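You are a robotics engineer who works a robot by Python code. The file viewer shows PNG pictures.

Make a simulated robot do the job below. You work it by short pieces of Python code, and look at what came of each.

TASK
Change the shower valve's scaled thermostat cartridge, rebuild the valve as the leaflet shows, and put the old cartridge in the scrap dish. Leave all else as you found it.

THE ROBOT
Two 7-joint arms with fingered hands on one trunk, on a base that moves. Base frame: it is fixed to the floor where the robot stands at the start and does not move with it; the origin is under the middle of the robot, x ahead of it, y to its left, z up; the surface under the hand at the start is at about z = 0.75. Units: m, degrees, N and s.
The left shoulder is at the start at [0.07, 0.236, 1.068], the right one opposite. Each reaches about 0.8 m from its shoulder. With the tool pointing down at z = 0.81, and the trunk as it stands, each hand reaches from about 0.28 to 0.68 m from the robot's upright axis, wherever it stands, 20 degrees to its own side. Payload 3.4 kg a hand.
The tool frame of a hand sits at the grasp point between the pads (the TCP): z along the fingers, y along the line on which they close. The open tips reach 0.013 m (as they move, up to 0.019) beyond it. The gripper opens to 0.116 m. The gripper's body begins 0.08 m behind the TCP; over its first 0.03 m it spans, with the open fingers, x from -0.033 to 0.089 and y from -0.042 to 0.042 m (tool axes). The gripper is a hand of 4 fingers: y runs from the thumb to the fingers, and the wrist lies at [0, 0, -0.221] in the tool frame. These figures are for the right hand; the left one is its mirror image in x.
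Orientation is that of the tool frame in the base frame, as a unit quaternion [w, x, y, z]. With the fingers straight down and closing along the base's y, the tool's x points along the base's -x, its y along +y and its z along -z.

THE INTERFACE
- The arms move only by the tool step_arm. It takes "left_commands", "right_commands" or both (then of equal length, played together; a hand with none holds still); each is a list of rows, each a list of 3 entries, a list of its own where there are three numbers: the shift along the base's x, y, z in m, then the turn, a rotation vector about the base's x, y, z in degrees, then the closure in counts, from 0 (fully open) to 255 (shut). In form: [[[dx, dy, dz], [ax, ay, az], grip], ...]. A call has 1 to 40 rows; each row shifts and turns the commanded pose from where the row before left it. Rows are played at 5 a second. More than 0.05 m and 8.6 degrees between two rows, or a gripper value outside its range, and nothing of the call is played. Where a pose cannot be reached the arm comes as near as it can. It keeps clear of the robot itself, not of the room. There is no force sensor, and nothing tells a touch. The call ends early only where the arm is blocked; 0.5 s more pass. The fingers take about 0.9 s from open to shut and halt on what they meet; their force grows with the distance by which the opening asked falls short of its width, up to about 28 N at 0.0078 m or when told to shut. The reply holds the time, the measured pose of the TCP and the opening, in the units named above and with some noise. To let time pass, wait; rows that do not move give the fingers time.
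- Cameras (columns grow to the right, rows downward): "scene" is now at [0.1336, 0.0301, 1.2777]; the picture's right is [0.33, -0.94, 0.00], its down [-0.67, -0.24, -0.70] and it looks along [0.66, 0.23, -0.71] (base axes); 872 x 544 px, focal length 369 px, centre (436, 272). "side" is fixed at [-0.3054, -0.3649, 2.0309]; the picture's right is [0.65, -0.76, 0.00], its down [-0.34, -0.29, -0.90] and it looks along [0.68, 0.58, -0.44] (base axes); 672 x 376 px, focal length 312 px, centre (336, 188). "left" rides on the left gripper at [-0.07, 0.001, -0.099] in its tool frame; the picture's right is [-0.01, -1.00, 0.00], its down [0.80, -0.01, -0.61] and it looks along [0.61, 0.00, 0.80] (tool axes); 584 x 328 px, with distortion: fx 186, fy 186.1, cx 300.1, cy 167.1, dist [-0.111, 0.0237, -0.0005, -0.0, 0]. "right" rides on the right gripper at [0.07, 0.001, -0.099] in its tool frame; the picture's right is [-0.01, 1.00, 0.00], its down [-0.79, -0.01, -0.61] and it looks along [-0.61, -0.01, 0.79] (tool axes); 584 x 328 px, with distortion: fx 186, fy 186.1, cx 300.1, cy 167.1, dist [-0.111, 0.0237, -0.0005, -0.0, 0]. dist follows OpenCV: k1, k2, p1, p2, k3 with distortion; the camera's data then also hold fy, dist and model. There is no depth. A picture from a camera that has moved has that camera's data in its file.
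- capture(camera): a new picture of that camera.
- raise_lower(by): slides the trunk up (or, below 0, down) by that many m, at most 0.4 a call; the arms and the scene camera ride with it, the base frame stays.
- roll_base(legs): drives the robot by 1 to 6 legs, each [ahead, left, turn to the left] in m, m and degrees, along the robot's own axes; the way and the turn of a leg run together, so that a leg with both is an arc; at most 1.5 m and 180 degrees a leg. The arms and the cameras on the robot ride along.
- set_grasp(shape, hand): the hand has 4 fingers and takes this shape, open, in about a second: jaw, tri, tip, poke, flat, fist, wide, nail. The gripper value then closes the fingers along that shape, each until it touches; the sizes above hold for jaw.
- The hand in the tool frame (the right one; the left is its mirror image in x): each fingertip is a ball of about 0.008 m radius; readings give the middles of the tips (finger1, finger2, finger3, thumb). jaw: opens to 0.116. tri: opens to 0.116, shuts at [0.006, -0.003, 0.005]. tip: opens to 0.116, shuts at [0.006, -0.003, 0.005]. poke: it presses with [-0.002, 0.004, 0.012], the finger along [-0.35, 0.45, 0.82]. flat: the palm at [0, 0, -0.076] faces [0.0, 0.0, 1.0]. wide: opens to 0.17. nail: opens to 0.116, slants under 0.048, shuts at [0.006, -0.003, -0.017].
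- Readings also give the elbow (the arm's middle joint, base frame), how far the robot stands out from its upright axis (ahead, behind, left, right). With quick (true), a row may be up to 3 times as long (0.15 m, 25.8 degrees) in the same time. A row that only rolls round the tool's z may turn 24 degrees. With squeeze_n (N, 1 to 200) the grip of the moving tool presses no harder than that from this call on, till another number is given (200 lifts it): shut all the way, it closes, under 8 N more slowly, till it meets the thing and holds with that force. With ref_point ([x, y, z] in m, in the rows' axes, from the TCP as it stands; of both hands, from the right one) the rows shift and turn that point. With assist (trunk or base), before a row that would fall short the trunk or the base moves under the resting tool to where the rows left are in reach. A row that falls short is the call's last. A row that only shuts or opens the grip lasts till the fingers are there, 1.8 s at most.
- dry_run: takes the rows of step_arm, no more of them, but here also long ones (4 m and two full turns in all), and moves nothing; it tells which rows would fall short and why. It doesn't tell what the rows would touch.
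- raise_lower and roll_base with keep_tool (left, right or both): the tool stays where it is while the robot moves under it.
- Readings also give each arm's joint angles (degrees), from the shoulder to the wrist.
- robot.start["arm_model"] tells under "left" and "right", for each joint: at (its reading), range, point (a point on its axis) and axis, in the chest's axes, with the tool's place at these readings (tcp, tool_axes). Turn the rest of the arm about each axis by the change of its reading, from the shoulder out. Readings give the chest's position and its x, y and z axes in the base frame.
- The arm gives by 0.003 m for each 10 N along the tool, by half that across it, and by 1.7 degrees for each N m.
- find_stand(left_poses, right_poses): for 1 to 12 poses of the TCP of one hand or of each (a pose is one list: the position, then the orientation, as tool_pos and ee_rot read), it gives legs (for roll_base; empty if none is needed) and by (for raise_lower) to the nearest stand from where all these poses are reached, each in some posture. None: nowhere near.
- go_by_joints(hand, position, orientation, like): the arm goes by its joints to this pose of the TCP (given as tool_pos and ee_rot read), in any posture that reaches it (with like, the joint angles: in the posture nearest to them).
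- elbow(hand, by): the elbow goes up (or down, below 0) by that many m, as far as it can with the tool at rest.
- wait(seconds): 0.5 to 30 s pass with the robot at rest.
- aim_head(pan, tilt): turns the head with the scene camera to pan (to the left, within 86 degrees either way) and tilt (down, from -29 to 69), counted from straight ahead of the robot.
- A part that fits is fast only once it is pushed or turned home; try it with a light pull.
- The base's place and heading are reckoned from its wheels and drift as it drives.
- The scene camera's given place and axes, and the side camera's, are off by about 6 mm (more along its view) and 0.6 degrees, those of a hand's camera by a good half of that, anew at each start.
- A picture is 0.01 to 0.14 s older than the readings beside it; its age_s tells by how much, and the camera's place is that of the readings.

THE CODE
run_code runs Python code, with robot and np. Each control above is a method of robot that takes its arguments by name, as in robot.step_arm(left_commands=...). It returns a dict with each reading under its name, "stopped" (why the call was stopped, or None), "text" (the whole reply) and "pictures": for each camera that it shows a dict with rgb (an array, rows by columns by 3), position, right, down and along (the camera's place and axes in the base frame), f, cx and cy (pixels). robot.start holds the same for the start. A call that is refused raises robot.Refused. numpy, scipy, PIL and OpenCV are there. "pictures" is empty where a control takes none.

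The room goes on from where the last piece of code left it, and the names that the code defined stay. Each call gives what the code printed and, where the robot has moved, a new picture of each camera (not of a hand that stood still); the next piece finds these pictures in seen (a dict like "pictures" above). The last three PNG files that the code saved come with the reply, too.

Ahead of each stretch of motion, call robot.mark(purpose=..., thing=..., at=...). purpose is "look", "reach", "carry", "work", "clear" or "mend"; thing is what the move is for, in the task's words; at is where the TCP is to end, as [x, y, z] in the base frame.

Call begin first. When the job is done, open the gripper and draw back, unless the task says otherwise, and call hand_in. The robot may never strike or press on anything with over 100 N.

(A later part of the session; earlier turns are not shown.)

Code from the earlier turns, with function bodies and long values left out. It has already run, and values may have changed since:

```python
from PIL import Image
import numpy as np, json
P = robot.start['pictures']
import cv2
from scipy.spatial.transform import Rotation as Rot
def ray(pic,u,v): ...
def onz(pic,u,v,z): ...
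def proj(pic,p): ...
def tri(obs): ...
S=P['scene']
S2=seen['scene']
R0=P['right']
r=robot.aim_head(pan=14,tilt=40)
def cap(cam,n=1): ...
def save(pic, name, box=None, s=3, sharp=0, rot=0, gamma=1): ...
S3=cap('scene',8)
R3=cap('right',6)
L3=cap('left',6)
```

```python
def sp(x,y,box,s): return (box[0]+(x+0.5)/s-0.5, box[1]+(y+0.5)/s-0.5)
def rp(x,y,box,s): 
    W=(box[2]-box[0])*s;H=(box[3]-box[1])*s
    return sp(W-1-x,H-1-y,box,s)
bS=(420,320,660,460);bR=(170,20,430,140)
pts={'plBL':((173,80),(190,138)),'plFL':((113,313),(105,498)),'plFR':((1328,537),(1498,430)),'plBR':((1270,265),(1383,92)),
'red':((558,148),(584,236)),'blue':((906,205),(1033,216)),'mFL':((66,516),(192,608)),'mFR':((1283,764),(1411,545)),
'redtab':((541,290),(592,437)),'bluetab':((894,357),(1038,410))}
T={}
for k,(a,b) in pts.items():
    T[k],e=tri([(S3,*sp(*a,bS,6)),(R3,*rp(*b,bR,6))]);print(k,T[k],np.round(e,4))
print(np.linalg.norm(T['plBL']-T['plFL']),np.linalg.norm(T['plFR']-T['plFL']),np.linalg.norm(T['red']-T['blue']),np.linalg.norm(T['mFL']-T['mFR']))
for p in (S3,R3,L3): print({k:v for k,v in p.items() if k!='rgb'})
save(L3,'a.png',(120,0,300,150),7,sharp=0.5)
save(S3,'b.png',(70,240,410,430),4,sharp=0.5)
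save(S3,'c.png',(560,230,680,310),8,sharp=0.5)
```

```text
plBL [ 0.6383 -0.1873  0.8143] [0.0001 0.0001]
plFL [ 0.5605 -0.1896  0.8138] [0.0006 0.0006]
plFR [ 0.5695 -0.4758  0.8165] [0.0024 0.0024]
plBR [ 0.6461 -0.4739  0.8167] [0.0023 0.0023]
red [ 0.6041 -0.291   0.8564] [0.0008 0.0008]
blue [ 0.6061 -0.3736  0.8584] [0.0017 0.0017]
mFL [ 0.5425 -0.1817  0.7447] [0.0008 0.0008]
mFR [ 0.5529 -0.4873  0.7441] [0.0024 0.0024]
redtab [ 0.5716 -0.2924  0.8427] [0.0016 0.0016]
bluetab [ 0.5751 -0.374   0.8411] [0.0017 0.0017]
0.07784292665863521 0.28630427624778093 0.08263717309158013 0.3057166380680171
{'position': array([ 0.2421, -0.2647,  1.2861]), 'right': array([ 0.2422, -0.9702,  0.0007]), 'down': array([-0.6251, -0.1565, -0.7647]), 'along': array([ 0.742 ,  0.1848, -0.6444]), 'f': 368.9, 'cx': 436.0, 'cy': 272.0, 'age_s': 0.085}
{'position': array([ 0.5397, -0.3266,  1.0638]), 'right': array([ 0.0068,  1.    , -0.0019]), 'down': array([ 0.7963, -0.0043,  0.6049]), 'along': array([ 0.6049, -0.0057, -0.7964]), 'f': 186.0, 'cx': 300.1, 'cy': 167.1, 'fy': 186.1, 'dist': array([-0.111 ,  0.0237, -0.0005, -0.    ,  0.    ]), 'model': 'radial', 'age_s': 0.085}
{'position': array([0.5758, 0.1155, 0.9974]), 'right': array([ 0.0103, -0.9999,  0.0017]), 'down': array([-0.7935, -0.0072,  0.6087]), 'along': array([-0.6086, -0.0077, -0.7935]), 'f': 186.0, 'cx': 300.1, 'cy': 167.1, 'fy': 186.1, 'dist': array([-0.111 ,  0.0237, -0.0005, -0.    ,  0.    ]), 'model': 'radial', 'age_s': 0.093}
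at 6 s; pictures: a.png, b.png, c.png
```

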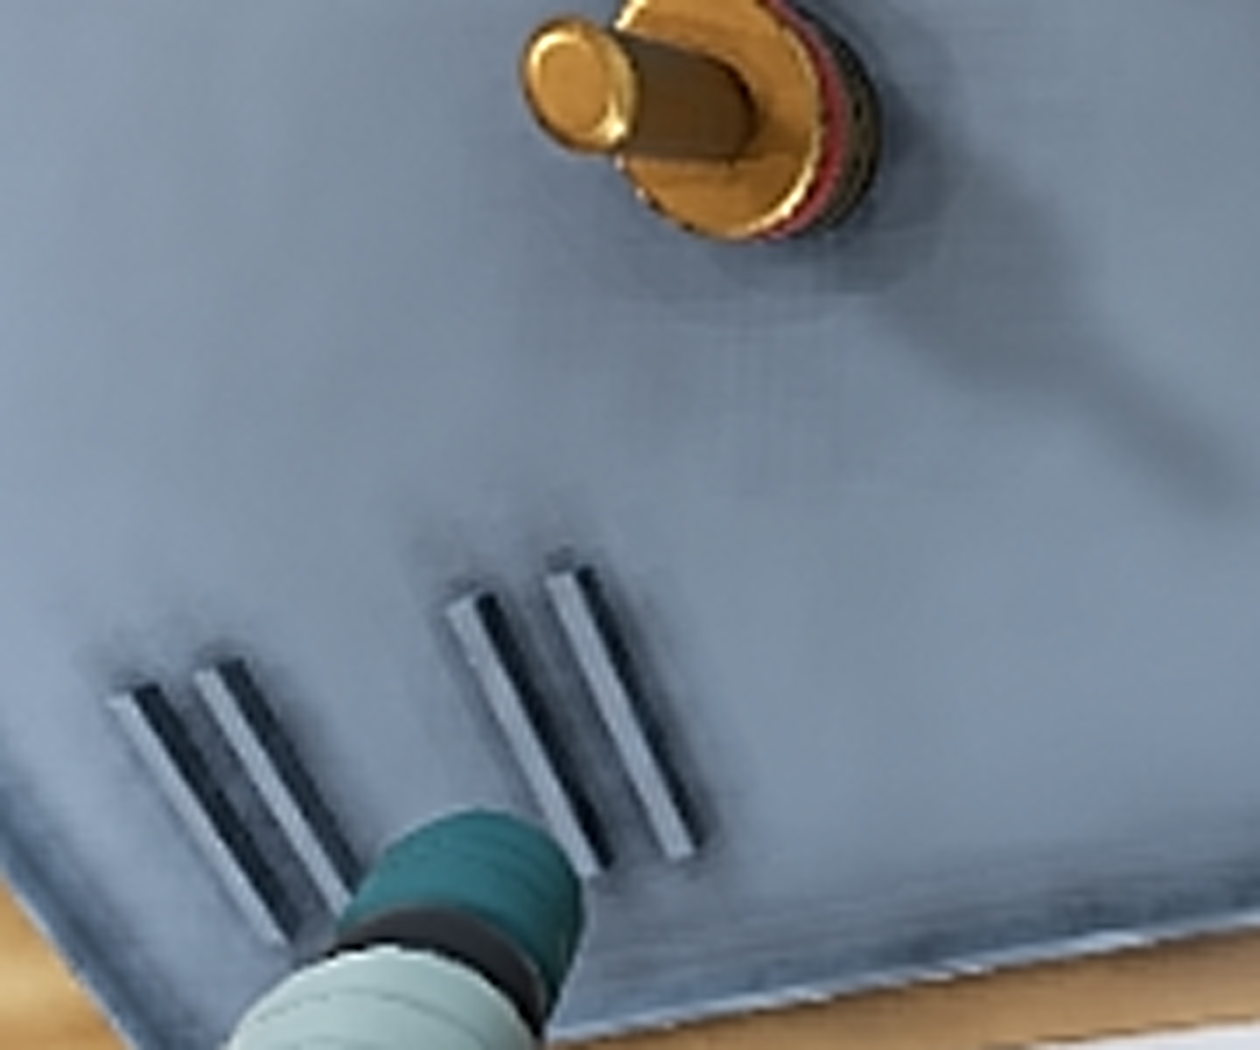

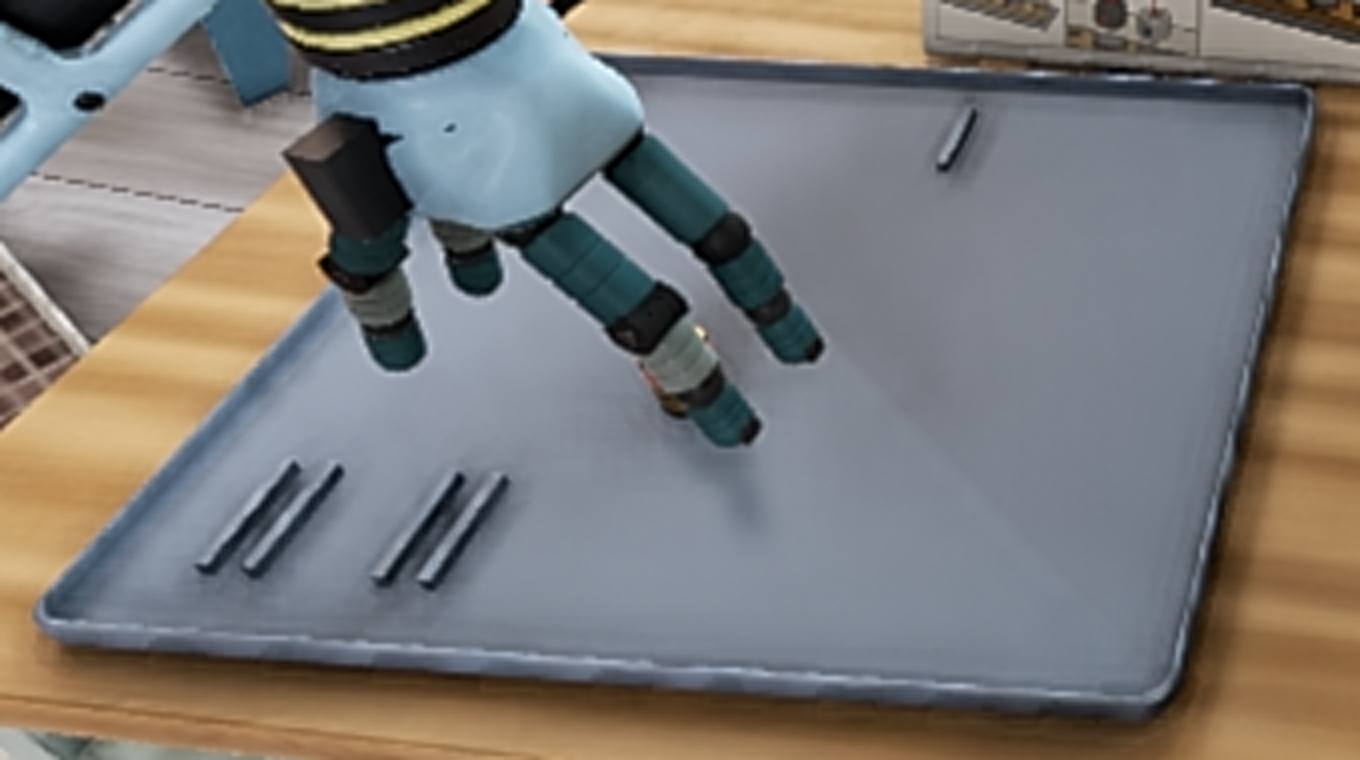

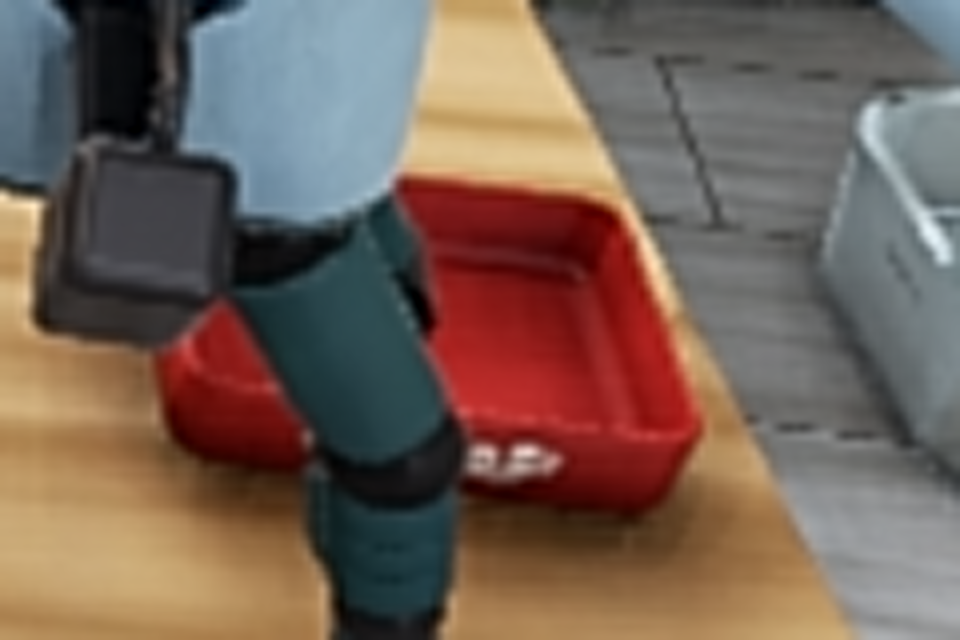

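```python
from scipy.spatial.transform import Slerp
def q2R(q): return Rot.from_quat([q[1],q[2],q[3],q[0]])
RD=Rot.from_matrix(np.diag([-1.,1,-1]))
def ori(yaw=0,tilt=(0,0,0)): return Rot.from_rotvec(np.radians(tilt))*Rot.from_euler('z',yaw,degrees=True)*RD
last=r
def state(n=1):
    rs=[robot.capture(camera='side') for i in range(n)]
    return rs
rs=state(3)
print(rs[0].keys()); print(rs[0]['text'])
for x in rs: print(x.get('left_tool_pos'),x.get('right_tool_pos'),x.get('left_ee_rot'))
def dry(hand,poses,grip=0):
    p=np.array(last[hand+'_tool_pos']);Rr=q2R(last[hand+'_ee_rot']);rows=[]
    for pp,RR in poses:
        rows.append([list(map(float,np.array(pp)-p)),list(map(float,np.degrees((RR*Rr.inv()).as_rotvec()))),grip]);p=np.array(pp);Rr=RR
    return robot.dry_run(**{hand+'_commands':rows})
print(dry('right',[((0.56,-0.58,0.93),ori(60))])['text'])
print(dry('left',[((0.604,-0.2,0.92),ori(0)),((0.604,-0.291,0.86),ori(0)),((0.604,-0.291,0.91),ori(0)),((0.48,0.24,0.89),ori(0)),((0.48,0.31,0.77),ori(0))])['text'])
```

```text
dict_keys(['stopped', 'text', 'taken', 'pictures'])
taken
None None None
None None None
None None None
every row is in reach
right fingertips at the last pose, as now bent (base frame): [[0.492, -0.566, 0.925], [0.511, -0.533, 0.926], [0.625, -0.599, 0.926], [0.606, -0.632, 0.926]]
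left hand would fall short: row 2, 3 (row 2: the arm would meet the other arm; short by 0.055 m and 0.0 degrees; another posture of the arm reaches the last pose; with assist the robot looks for a place from which the rows are in reach)
left fingertips at the last pose, as now bent (base frame): [[0.499, 0.376, 0.766], [0.461, 0.376, 0.766], [0.46, 0.244, 0.766], [0.498, 0.244, 0.765]]
at 6 s; pictures: scene, side
```

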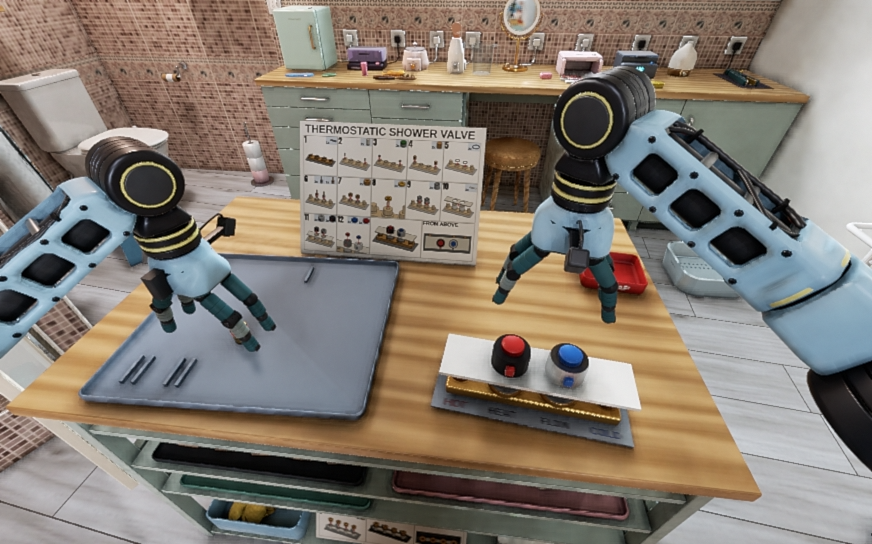

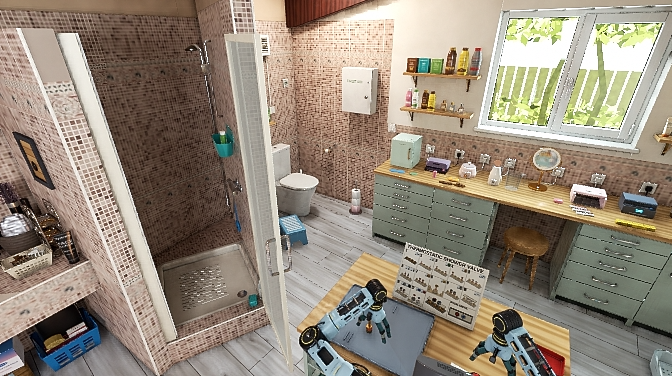

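```python
CMD={'left':[np.array([0.504,0.1139,0.8996]),ori(0),0],'right':[np.array([0.6098,-0.3249,0.9641]),ori(0),0]}
CMD['left'][1]=q2R(last['left_ee_rot']);CMD['right'][1]=q2R(last['right_ee_rot'])
def plan(hand,wps,vmax=0.042,wmax=7.5,acc=0.016,blend=0.03):
    """wps: list of dict(p,R,g,v). returns list of absolute (p,R,g) samples, one per row"""
    p0,R0_,g0=CMD[hand]; Ps=[p0];Rs=[R0_];Gs=[g0];Vs=[]
    for w in wps:
        Ps.append(np.array(w.get('p',Ps[-1]),float));Rs.append(w.get('R',Rs[-1]));Gs.append(w.get('g',Gs[-1]));Vs.append(w.get('v',vmax))
    n=len(wps)
    Ls=[max(np.linalg.norm(Ps[i+1]-Ps[i]),np.degrees((Rs[i+1]*Rs[i].inv()).magnitude())/wmax*Vs[i],1e-5) for i in range(n)]
    S_=np.concatenate([[0],np.cumsum(Ls)]);Parr=np.array(Ps)
    lin=lambda s:np.array([np.interp(s,S_,Parr[:,k]) for k in range(3)])
    bl=[0]+[min(wps[i].get('b',blend),Ls[i]*0.5,Ls[i+1]*0.5) for i in range(n-1)]+[0]
    def pos(s):
        for i in range(1,n):
            b=bl[i]
            if b>0 and abs(s-S_[i])<b:
                t=(s-S_[i]+b)/(2*b);return (1-t)**2*lin(S_[i]-b)+2*t*(1-t)*Ps[i]+t*t*lin(S_[i]+b)
        return lin(s)
    ss=np.linspace(0,S_[-1],2000);ds=ss[1]
    v=np.array([Vs[min(n-1,np.searchsorted(S_,s,side='right')-1)] for s in ss]);v[0]=v[-1]=0.002
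    for i in range(1,len(v)): v[i]=min(v[i],np.sqrt(v[i-1]**2+2*acc*ds))
    for i in range(len(v)-2,-1,-1): v[i]=min(v[i],np.sqrt(v[i+1]**2+2*acc*ds))
    t=np.concatenate([[0],np.cumsum(2*ds/(v[1:]+v[:-1]))]);N=max(1,int(np.ceil(t[-1])))
    sl=Slerp(S_,Rot.concatenate(Rs));out=[]
    for k in range(1,N+1):
        s=min(np.interp(t[-1]*k/N,t,ss),S_[-1])
        out.append((pos(s),sl(s),int(round(np.interp(s,S_,Gs)))))
    return out
def rows_of(hand,sam):
    p,Rr,g=CMD[hand];rows=[]
    for pp,RR,gg in sam:
        rows.append([[float(x) for x in pp-p],[float(x) for x in np.degrees((RR*Rr.inv()).as_rotvec())],int(gg)]);p,Rr=pp,RR
    return rows
def tips(hand,r=None):
    r=r or last
    return np.array(r[hand+'_tool_pos'])+q2R(r[hand+'_ee_rot']).apply(np.array(r[hand+'_fingertips']))
def rep(hand):
    p=np.array(last[hand+'_tool_pos']);e=np.degrees((q2R(last[hand+'_ee_rot'])*CMD[hand][1].inv()).as_rotvec())
    print(hand,'t',last['clock'],'pos',p,'err mm',np.round(1000*(p-CMD[hand][0]),1),'rot err',np.round(e,2),'w',last[hand+'_gripper_width'],'g',CMD[hand][2],'stopped',last['stopped'])
    print('   tips',last[hand+'_fingertips'],'j',last[hand+'_joint angles'],'chest z',last['chest position'][2])
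LOG=[]
def play(left=None,right=None,show=True,**kw):
    global last
    sams={h:s for h,s in (('left',left),('right',right)) if s}
    N=max(len(s) for s in sams.values())
    for h in sams: sams[h]=sams[h]+[sams[h][-1]]*(N-len(sams[h]))
    for a in range(0,N,40):
        args={h+'_commands':rows_of(h,s[a:a+40]) for h,s in sams.items()}
        last=robot.step_arm(**args,**kw);LOG.append({k:v for k,v in last.items() if k!='pictures'})
        for h,s in sams.items(): CMD[h]=list(s[a:a+40][-1])
        if last['stopped']: print('STOPPED',last['text']);break
    if show:
        for h in sams: rep(h)
    return last
def go(hand,wps,show=True,**kw):
    pk={k:kw.pop(k) for k in ('vmax','wmax','acc','blend') if k in kw}
    return play(**{hand:plan(hand,wps,**pk)},show=show,**kw)
def grip(hand,g,n=1,**kw):
    p,Rr,_=CMD[hand];return play(**{hand:[(p,Rr,g)]*n},**kw)
def check(left=None,right=None):
    args={h+'_commands':rows_of(h,s[:40]) for h,s in (('left',left),('right',right)) if s}
    print(robot.dry_run(**args)['text'])
robot.mark(purpose="reach",thing="red cap",at=[0.60,-0.21,0.895])
last=robot.set_grasp(shape='nail',hand='left');rep('left')
sl_=plan('left',[dict(p=(0.60,-0.21,0.895),R=ori(0),g=150)])
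sr_=plan('right',[dict(p=(0.58,-0.58,0.95),R=ori(60))])
print(len(sl_),len(sr_))
play(left=sl_,right=sr_)
print(last['pictures'].keys())
```

```text
left t 7.1 pos [0.504  0.1139 0.8996] err mm [0. 0. 0.] rot err [0. 0. 0.] w 0.1158 g 0 stopped None
   tips [[-0.0198, 0.0661, 0.0049], [0.0189, 0.0657, 0.0045], [0.0191, -0.0665, 0.005], [-0.0191, -0.0662, 0.0048]] j [27.4, 70.6, -7.8, 111.3, 80.5, -115.2, 115.2] chest z 1.0683
11 11
left t 10.6 pos [ 0.601  -0.2089  0.896 ] err mm [1.  1.1 1. ] rot err [0.   0.   0.11] w 0.0479 g 150 stopped None
   tips [[-0.0188, 0.0283, -0.0132], [0.019, 0.0275, -0.0144], [0.0193, -0.029, -0.0122], [-0.0189, -0.0274, -0.0139]] j [83.6, 24.6, -73.3, 87.6, 83.4, -103.6, 151.4] chest z 1.0711
right t 10.6 pos [ 0.5774 -0.5808  0.9508] err mm [-2.6 -0.8  0.8] rot err [0.04 0.16 0.16] w 0.116 g 0 stopped None
   tips [[0.0194, 0.0662, 0.0049], [-0.0193, 0.0664, 0.005], [-0.019, -0.0656, 0.0053], [0.0194, -0.066, 0.0055]] j [93.4, 59.6, -76.2, 98.8, 94.3, -106.1, -110.1] chest z 1.0711
dict_keys([])
at 11 s; pictures: scene, right, left, side
```

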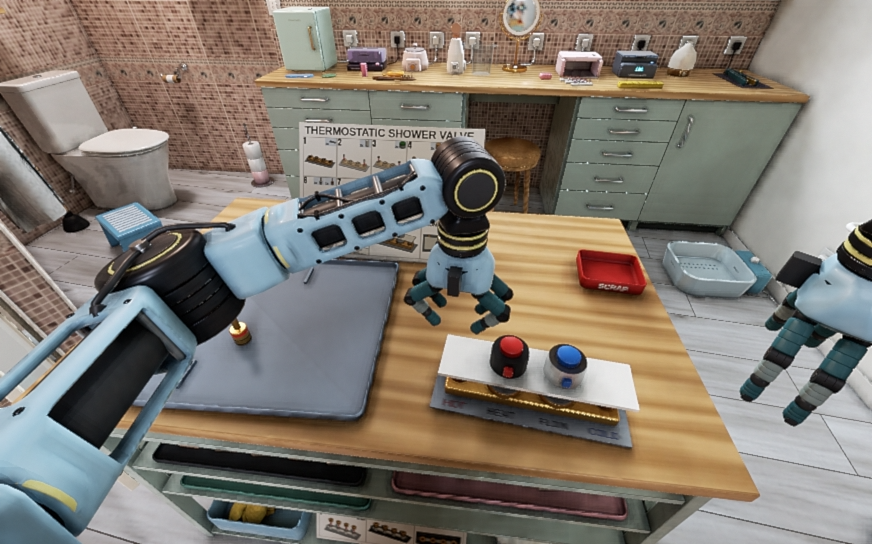

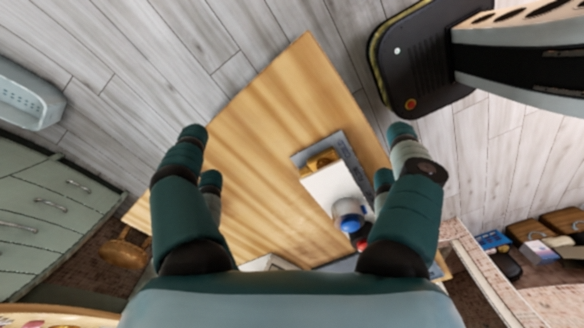

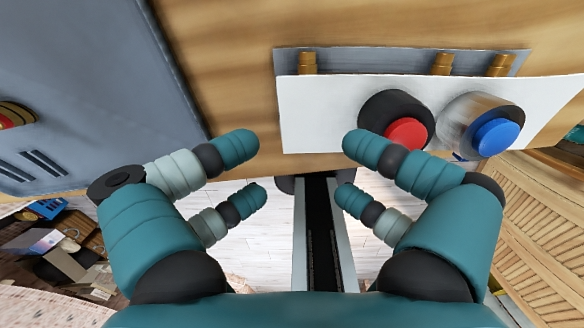

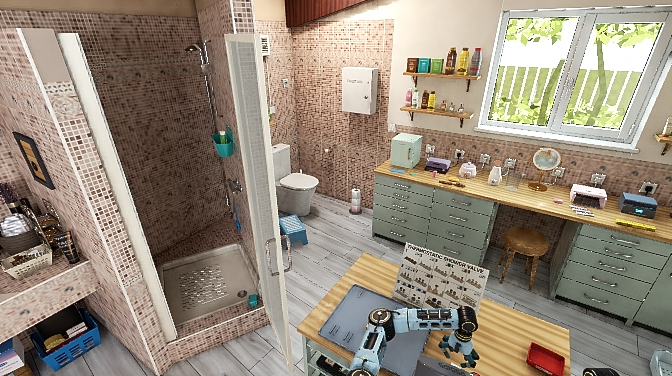

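```python
S4=cap('scene',6);L4=cap('left',6);R4=cap('right',4);st4=dict(last)
save(L4,'a.png',(330,70,550,190),7,sharp=0.3)
save(S4,'b.png',(395,260,605,410),7,sharp=0.5)
save(L4,'c.png',(190,100,420,260),6,sharp=0.3)
for t in tips('left'): print(t,proj(L4,t),proj(S4,t))
```

```text
[ 0.6197 -0.1806  0.9092] [246.8943 144.2505] [441.2895 299.7897]
[ 0.5819 -0.1814  0.9104] [257.3263 195.7305] [435.5951 317.8465]
[ 0.5818 -0.2379  0.9082] [343.4478 194.1223] [475.8199 326.4445]
[ 0.62   -0.2363  0.9099] [351.9041 145.5222] [479.0589 305.8958]
at 11 s; pictures: a.png, b.png, c.png
```

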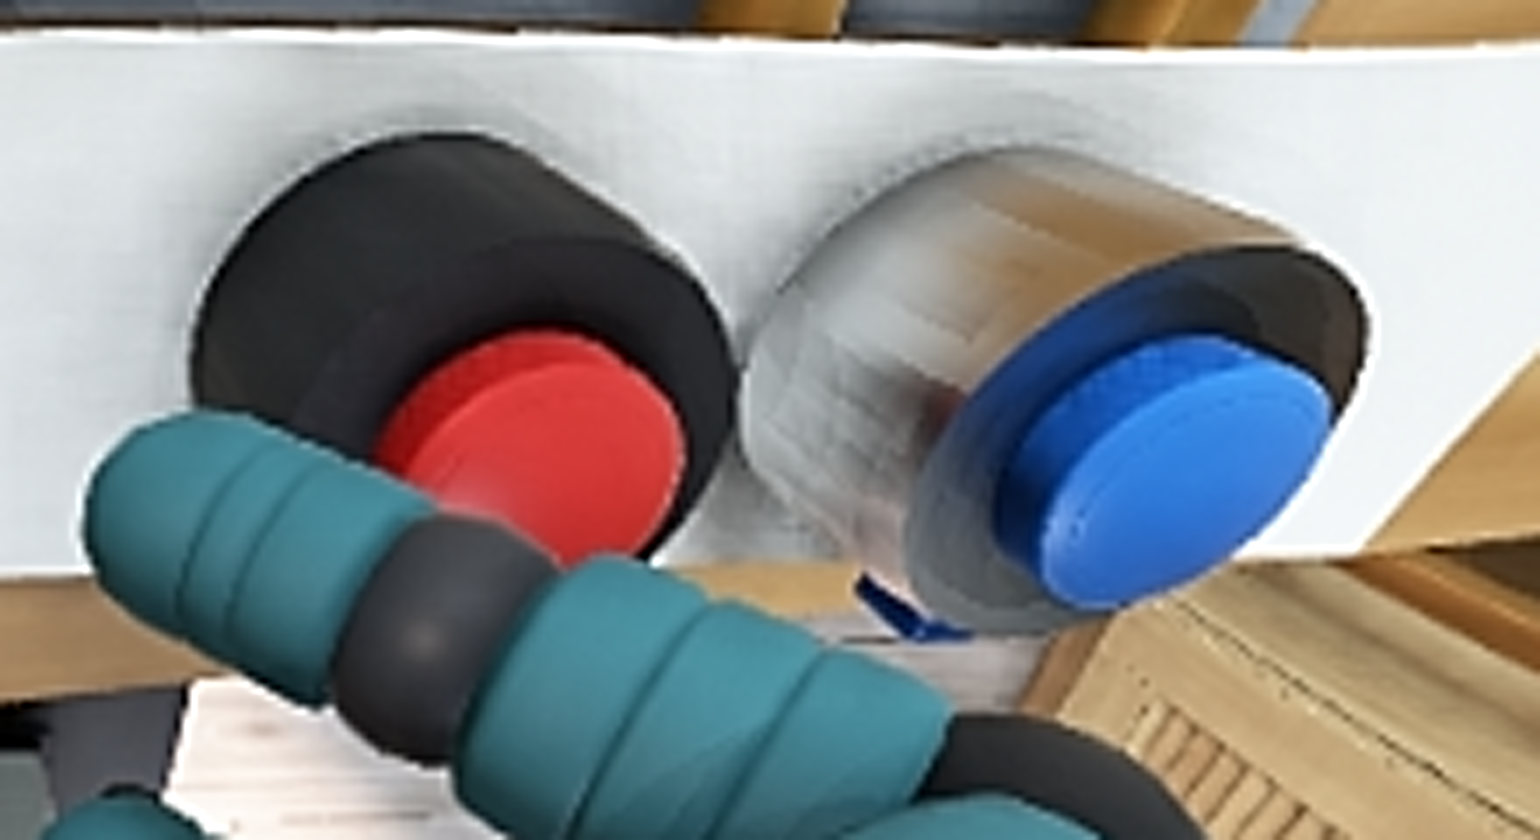

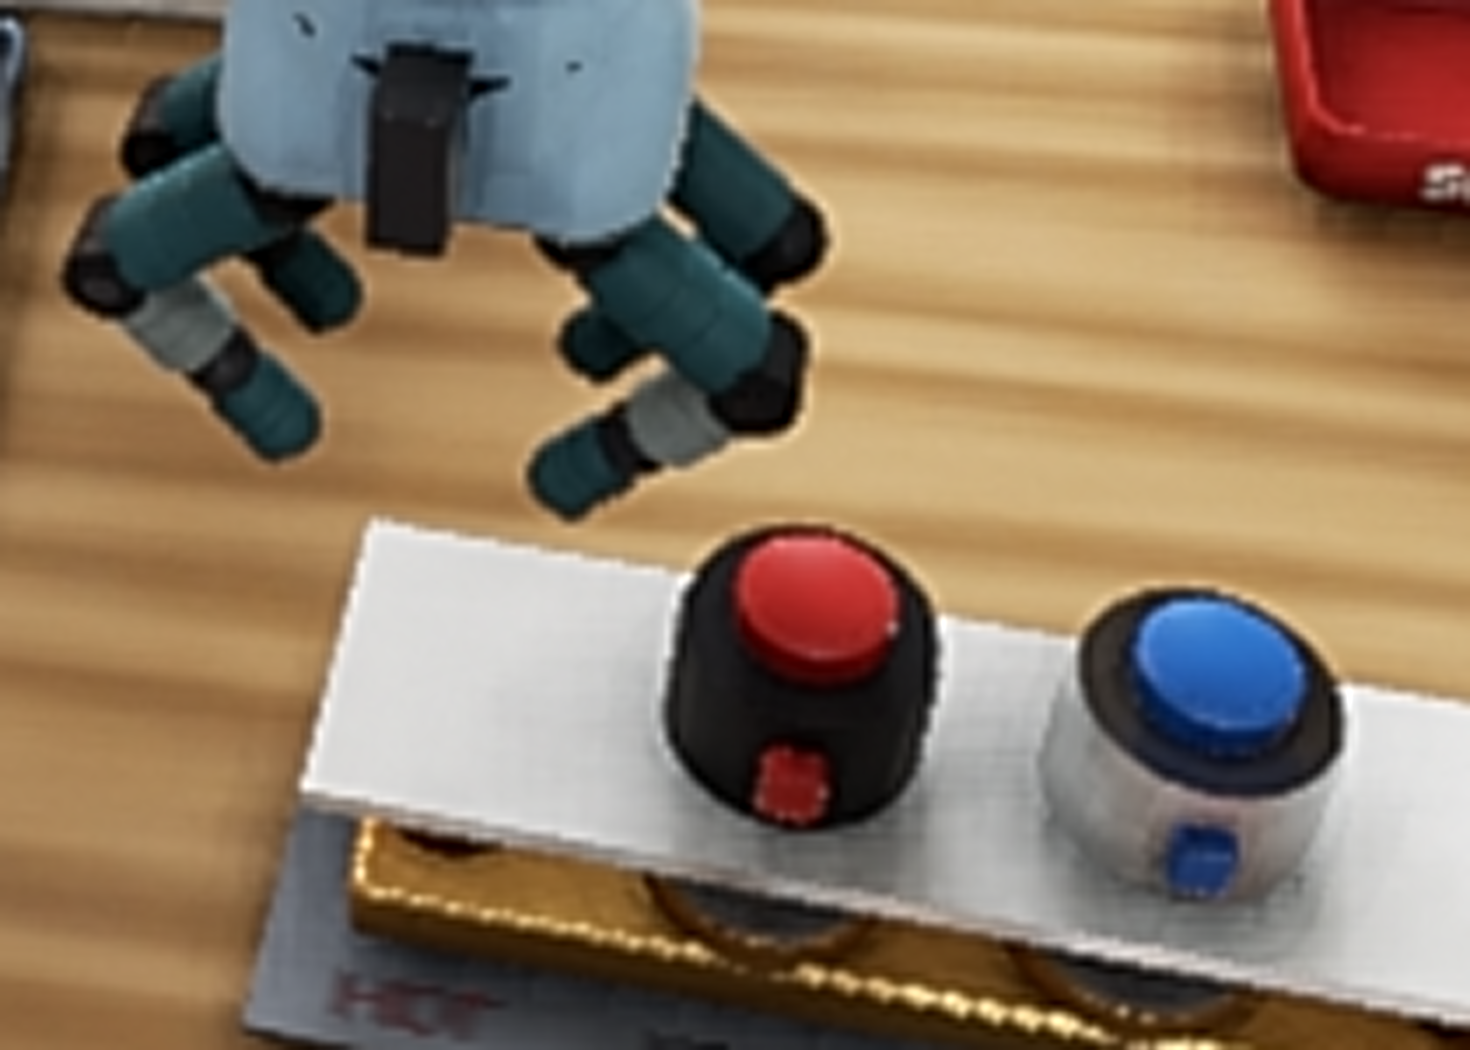

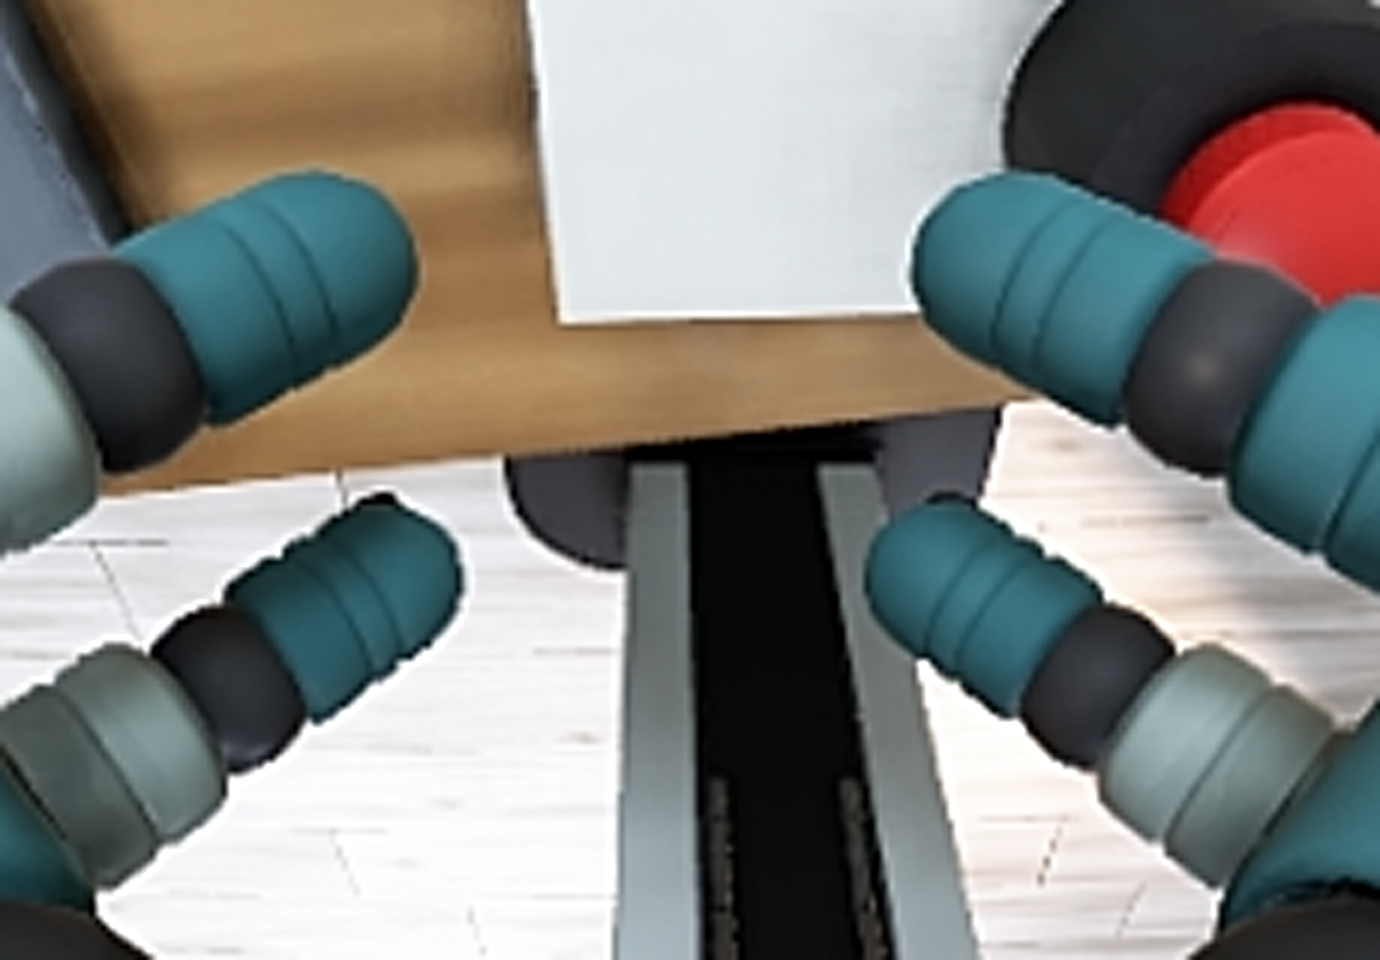

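```python
from scipy.optimize import least_squares
def corr(pic,c):
    M=np.array([pic['right'],pic['down'],pic['along']],float).T
    U,_,Vt=np.linalg.svd(M);M=U@Vt
    q=dict(pic);q['position']=np.array(pic['position'])+M@c[:3]
    M2=M@Rot.from_rotvec(c[3:6]).as_matrix();q['right'],q['down'],q['along']=M2.T
    return q
def projN(pic,Pn):
    q=np.atleast_2d(Pn)-np.array(pic['position']);z=q@pic['along'];x=q@pic['right']/z;y=q@pic['down']/z
    if 'dist' in pic:
        k1,k2,p1,p2,k3=pic['dist']; r2=x*x+y*y; f=1+k1*r2+k2*r2**2
        x,y=x*f+2*p1*x*y+p2*(r2+2*x*x), y*f+p1*(r2+2*y*y)+2*p2*x*y
    return np.stack([pic['f']*x+pic['cx']+PO,pic.get('fy',pic['f'])*y+pic['cy']+PO],1)
PO=0.0
TH=np.linspace(0,2*np.pi,181)
def circ(x,y,z,r): return np.stack([x+r*np.cos(TH),y+r*np.sin(TH),z+0*TH],1)
def cdist(C,pts):
    A=C[:-1];D=C[1:]-A;out=[]
    for p in pts:
        t=np.clip(((p-A)*D).sum(1)/((D*D).sum(1)+1e-12),0,1);E=p-(A+t[:,None]*D);i=np.argmin((E*E).sum(1))
        out.append((E[i,0]*D[i,1]-E[i,1]*D[i,0])/np.linalg.norm(D[i]))
    return np.array(out)
def px(l,box,s,rot=False): return np.array([(rp if rot else sp)(x,y,box,s) for x,y in l])
PICS={'S3':(S3,'scene'),'R3':(R3,'right'),'L3':(L3,'left'),'S4':(S4,'scene'),'L4':(L4,'left'),'R4':(R4,'right')}
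V=dict(hx=.604,hy=-.291,yaw=.03,sp=.082,zp=.815,zk0=.817,zk=.849,zc=.857,rk=.0265,rc=.017,pw=.039,pl=.143,zm=.746,mw=.055,ml=.153,mx=0.)
def vp(V,a,b,z):  # valve frame: a ahead, b left, origin at HEAT axis
    c,s=np.cos(V['yaw']),np.sin(V['yaw']);return np.array([V['hx']+c*a-s*b,V['hy']+s*a+c*b,z])
def Hc(z,r): return lambda V:circ(V['hx'],V['hy'],V[z],V[r])
def Fc(z,r): return lambda V:circ(*vp(V,0,-V['sp'],V[z]),V[r])
def plc(a,b): return lambda V:vp(V,a*V['pw'],-V['sp']/2+b*V['pl'],V['zp'])
def mc(a,b): return lambda V:vp(V,V['mx']+a*V['mw'],-V['sp']/2+b*V['ml'],V['zm'])
OB=[] # (pic,kind,fun,pixels,sigma)
b=(330,70,550,190)
OB+=[('L4','c',Fc('zc','rc'),px([(1037,545),(1060,480),(1110,420),(1180,372),(1250,360),(1310,380),(1333,420),(1305,490),(1240,555),(1160,600),(1095,609),(1050,590)],b,7),.7),
('L4','c',Fc('zk','rc'),px([(995,500),(1020,440),(1070,385),(1130,348),(1200,335)],b,7),.7),
('L4','c',Fc('zk','rk'),px([(905,540),(930,445),(985,375),(1070,305),(1170,257),(1260,245),(1335,270),(1367,325),(1350,395),(925,600),(1000,632)],b,7),.7),
('L4','c',Fc('zk0','rk'),px([(743,410),(760,330),(820,245),(900,182),(1020,148)],b,7),1),
('L4','c',Hc('zc','rc'),px([(440,455),(480,405),(540,370),(600,360),(660,385),(685,450),(660,515),(615,553)],b,7),.7),
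('L4','c',Hc('zk','rc'),px([(380,450),(420,385),(480,342),(540,329)],b,7),.7),
('L4','c',Hc('zk','rk'),px([(560,237),(650,250),(715,305),(737,385),(720,470),(660,555)],b,7),.7),
('L4','c',Hc('zk0','rk'),px([(192,360),(220,265),(290,185),(370,143),(450,132)],b,7),.7),
('L4','p',plc(-1,1),px([(562,323)],(190,100,420,260),6),.5),
('L4','p',plc(-1,-1),px([(1360,555)],b,7),.7),
('L4','p',plc(1,1),np.array([[276.3,75.5]]),1)]
for k,f in dict(plBL=plc(1,1),plFL=plc(-1,1),plFR=plc(-1,-1),plBR=plc(1,-1),mFL=mc(-1,1),mFR=mc(-1,-1)).items():
    OB+=[('S3','p',f,px([pts[k][0]],bS,6),.6),('R3','p',f,px([pts[k][1]],bR,6,True),.6)]
OB+=[('R3','c',Hc('zc','rc'),px([(490,235),(520,165),(585,141),(650,170),(678,230),(650,300),(580,328),(520,303)],bR,6,True),.8),
('R3','c',Fc('zc','rc'),px([(941,215),(965,152),(1025,125),(1095,155),(1126,218),(1100,280),(1040,307),(975,285)],bR,6,True),.8),
('R3','c',Fc('zk','rk'),px([(885,220),(920,135),(1010,97),(1115,135),(1165,245),(1125,340),(950,350)],bR,6,True),.8),
('R3','c',Hc('zk','rk'),px([(448,260),(495,160),(595,115),(700,160)],bR,6,True),.8)]
b=(395,260,605,410)
OB+=[('S4','c',Hc('zc','rc'),px([(737,595),(760,550),(810,533),(870,553),(899,605),(875,648),(820,660),(765,643)],b,7),.7),
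('S4','c',Fc('zc','rc'),px([(1135,655),(1160,615),(1205,599),(1270,620),(1305,680),(1280,717),(1230,728),(1170,705)],b,7),.7),
('S4','c',Fc('zk','rk'),px([(1078,660),(1115,607),(1180,589),(1290,625),(1344,725),(1305,783),(1230,796),(1125,750)],b,7),.7),
('S4','c',Hc('zk0','rk'),px([(666,710),(700,785),(750,820),(850,820),(900,785)],b,7),.7)]
# fingertips
TL=tips('left',st4);Rl=q2R(st4['left_ee_rot']);pl_=np.array(st4['left_tool_pos'])
V.update(ny=.032,nz=-.0125)
def ft(pos,Rr,sx,sy,ky,kz): return lambda V:pos+Rr.apply([sx*.019,sy*V[ky],V[kz]])
for (sx,sy),uv,uvs in zip([(-1,1),(1,1),(1,-1),(-1,-1)],[(322,262),(393,570),(937,572),(1003,266)],[(322,290),(280,420),(570,477),(598,343)]):
    OB+=[('L4','p',ft(pl_,Rl,sx,sy,'ny','nz'),px([uv],(190,100,420,260),6),1.0),('S4','p',ft(pl_,Rl,sx,sy,'ny','nz'),px([uvs],b,7),.7)]
CAM={k:np.zeros(6) for k in ('scene','left','right')}
SIG={'scene':np.r_[[.004,.004,.006],[np.radians(.5)]*3],'left':np.r_[[.002,.002,.003],[np.radians(.3)]*3],'right':np.r_[[.002,.002,.003],[np.radians(.3)]*3]}
PJ={}
PRI={'ny':(.032,.0005),'nz':(-.0125,.001),'mx':(0,.01),'mw':(.055,.01)}
def cp(name): 
    p,c=PICS[name];q=corr(p,CAM[c]);
    return corr(q,PJ[name]) if name in PJ else q
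def solve(verbose=True):
    keys=list(V);cams=list(CAM);pn=sorted({o[0] for o in OB})
    x0=np.r_[[V[k] for k in keys],np.concatenate([CAM[c] for c in cams]),np.concatenate([PJ.get(n,np.zeros(6)) for n in pn])]
    sj=np.r_[[.0004]*3,[np.radians(.08)]*3]
    def un(x):
        for i,k in enumerate(keys): V[k]=x[i]
        o=len(keys)
        for c in cams: CAM[c]=x[o:o+6].copy();o+=6
        for n in pn: PJ[n]=x[o:o+6].copy();o+=6
    def res(x,det=False):
        un(x);C={n:cp(n) for n in pn};out=[]
        for n,kind,f,uv,sg in OB:
            e=(cdist(projN(C[n],f(V)),uv) if kind=='c' else (projN(C[n],f(V))-uv).ravel());out.append(e/sg)
            if det and np.abs(e).max()>1.8*sg: print(n,kind,uv[0].round(),np.round(e,1))
        out+= [CAM[c]/SIG[c] for c in cams]+[PJ[n]/sj for n in pn]+[[(V[k]-m)/s] for k,(m,s) in PRI.items()]
        return np.concatenate(out)
    s=least_squares(res,x0,x_scale=0.001,loss='soft_l1',f_scale=2,max_nfev=25);e=res(s.x,verbose)
    sd=np.sqrt(np.diag(np.linalg.pinv(s.jac.T@s.jac)))
    if verbose:
        print('rms',np.sqrt(np.mean(e**2)));print({k:(round(V[k],4),round(sd[i]*1000,1)) for i,k in enumerate(keys)})
        for c in cams: print(c,np.round(CAM[c][:3]*1000,1),np.round(np.degrees(CAM[c][3:]),2))
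PO=-0.5
solve()
print(vp(V,0,-V['sp'],0))
```

```text
L4 c [478. 147.] [ 0.3 -0.3 -1.  -1.5 -0.5  0.8 -0.1 -0.5 -0.7 -0.8 -0.4  0.1]
L4 c [392. 135.] [ 2.6  1.4  0.6 -0.  -0.1  0.2  0.9  2.3]
R3 c [348. 100.] [-0.5 -1.5 -0.9  0.1 -0.5 -0.8 -0.2  0.4]
rms 0.7955089224290198
{'hx': (np.float64(0.5998), np.float64(0.6)), 'hy': (np.float64(-0.2917), np.float64(0.8)), 'yaw': (np.float64(0.0375), np.float64(3.6)), 'sp': (np.float64(0.0814), np.float64(0.8)), 'zp': (np.float64(0.8223), np.float64(1.7)), 'zk0': (np.float64(0.8217), np.float64(1.7)), 'zk': (np.float64(0.8592), np.float64(1.3)), 'zc': (np.float64(0.8675), np.float64(1.2)), 'rk': (np.float64(0.0268), np.float64(0.3)), 'rc': (np.float64(0.0164), np.float64(0.2)), 'pw': (np.float64(0.0388), np.float64(0.5)), 'pl': (np.float64(0.143), np.float64(1.4)), 'zm': (np.float64(0.7519), np.float64(2.9)), 'mw': (np.float64(0.0555), np.float64(7.1)), 'ml': (np.float64(0.1523), np.float64(1.7)), 'mx': (np.float64(-0.0005), np.float64(7.1)), 'ny': (np.float64(0.0295), np.float64(0.4)), 'nz': (np.float64(-0.0123), np.float64(0.9))}
scene [-0.6 -1.6 -9.5] [ 0.25 -0.09 -0.47]
left [ 0.  -0.8  4. ] [-0.06 -0.28  0.08]
right [ 0.4  0.5 -4.6] [ 0.08  0.06 -0.05]
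[ 0.6029 -0.3731  0.    ]
at 11 s; pictures: none, as the robot has not moved
```

```python
YV=2.0
robot.mark(purpose="reach",thing="red cap",at=[0.600,-0.292,0.852])
go('left',[dict(p=(0.5993,-0.2925,0.885),R=ori(YV),g=178),dict(p=(0.5993,-0.2925,0.868),v=0.015)])
st5=dict(last)
S5=cap('scene',4);L5=cap('left',4)
PICS['S5']=(S5,'scene');PICS['L5']=(L5,'left')
def overlay(name,fn,box,s,curves=(),points=(),sharp=0.3,gamma=1):
    c=cp(name) if isinstance(name,str) else name
    save(c,fn,box,s,sharp=sharp,gamma=gamma);im=cv2.imread(fn)
    tf=lambda uv:((uv-np.array(box[:2])+0.5)*s-0.5)
    for C in curves:
        for u in tf(projN(c,C))[::3]: cv2.circle(im,(int(round(u[0])),int(round(u[1]))),1,(0,255,0),-1)
    for p in points:
        u=tf(projN(c,p))[0];cv2.drawMarker(im,(int(round(u[0])),int(round(u[1]))),(0,255,255),cv2.MARKER_CROSS,12,1)
    cv2.imwrite(fn,im)
def ball(c,p,r=.008):
    d=p-np.array(c['position']);d/=np.linalg.norm(d);a=np.cross(d,[0,1,0.01]);a/=np.linalg.norm(a);b=np.cross(d,a)
    return p+r*(np.outer(np.cos(TH),a)+np.outer(np.sin(TH),b))
for n,fn,box,s in (('L5','a.png',(210,70,400,230),7),('S5','b.png',(450,290,600,400),9)):
    overlay(n,fn,box,s,[Hc('zc','rc')(V),Hc('zk','rk')(V),Hc('zk0','rk')(V)]+[ball(cp(n),t) for t in tips('left')])
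```

```text
left t 12.3 pos [ 0.5985 -0.2935  0.8686] err mm [-0.8 -1.   0.6] rot err [-0.    0.23 -0.05] w 0.0353 g 178 stopped None
   tips [[-0.0189, 0.0249, -0.0176], [0.019, 0.0254, -0.0169], [0.0187, -0.0253, -0.017], [-0.0186, -0.0246, -0.0166]] j [82.2, 9.6, -75.6, 76.5, 79.4, -100.9, 156.9] chest z 1.0711
at 12 s; pictures: scene, left, side, a.png, b.png
```

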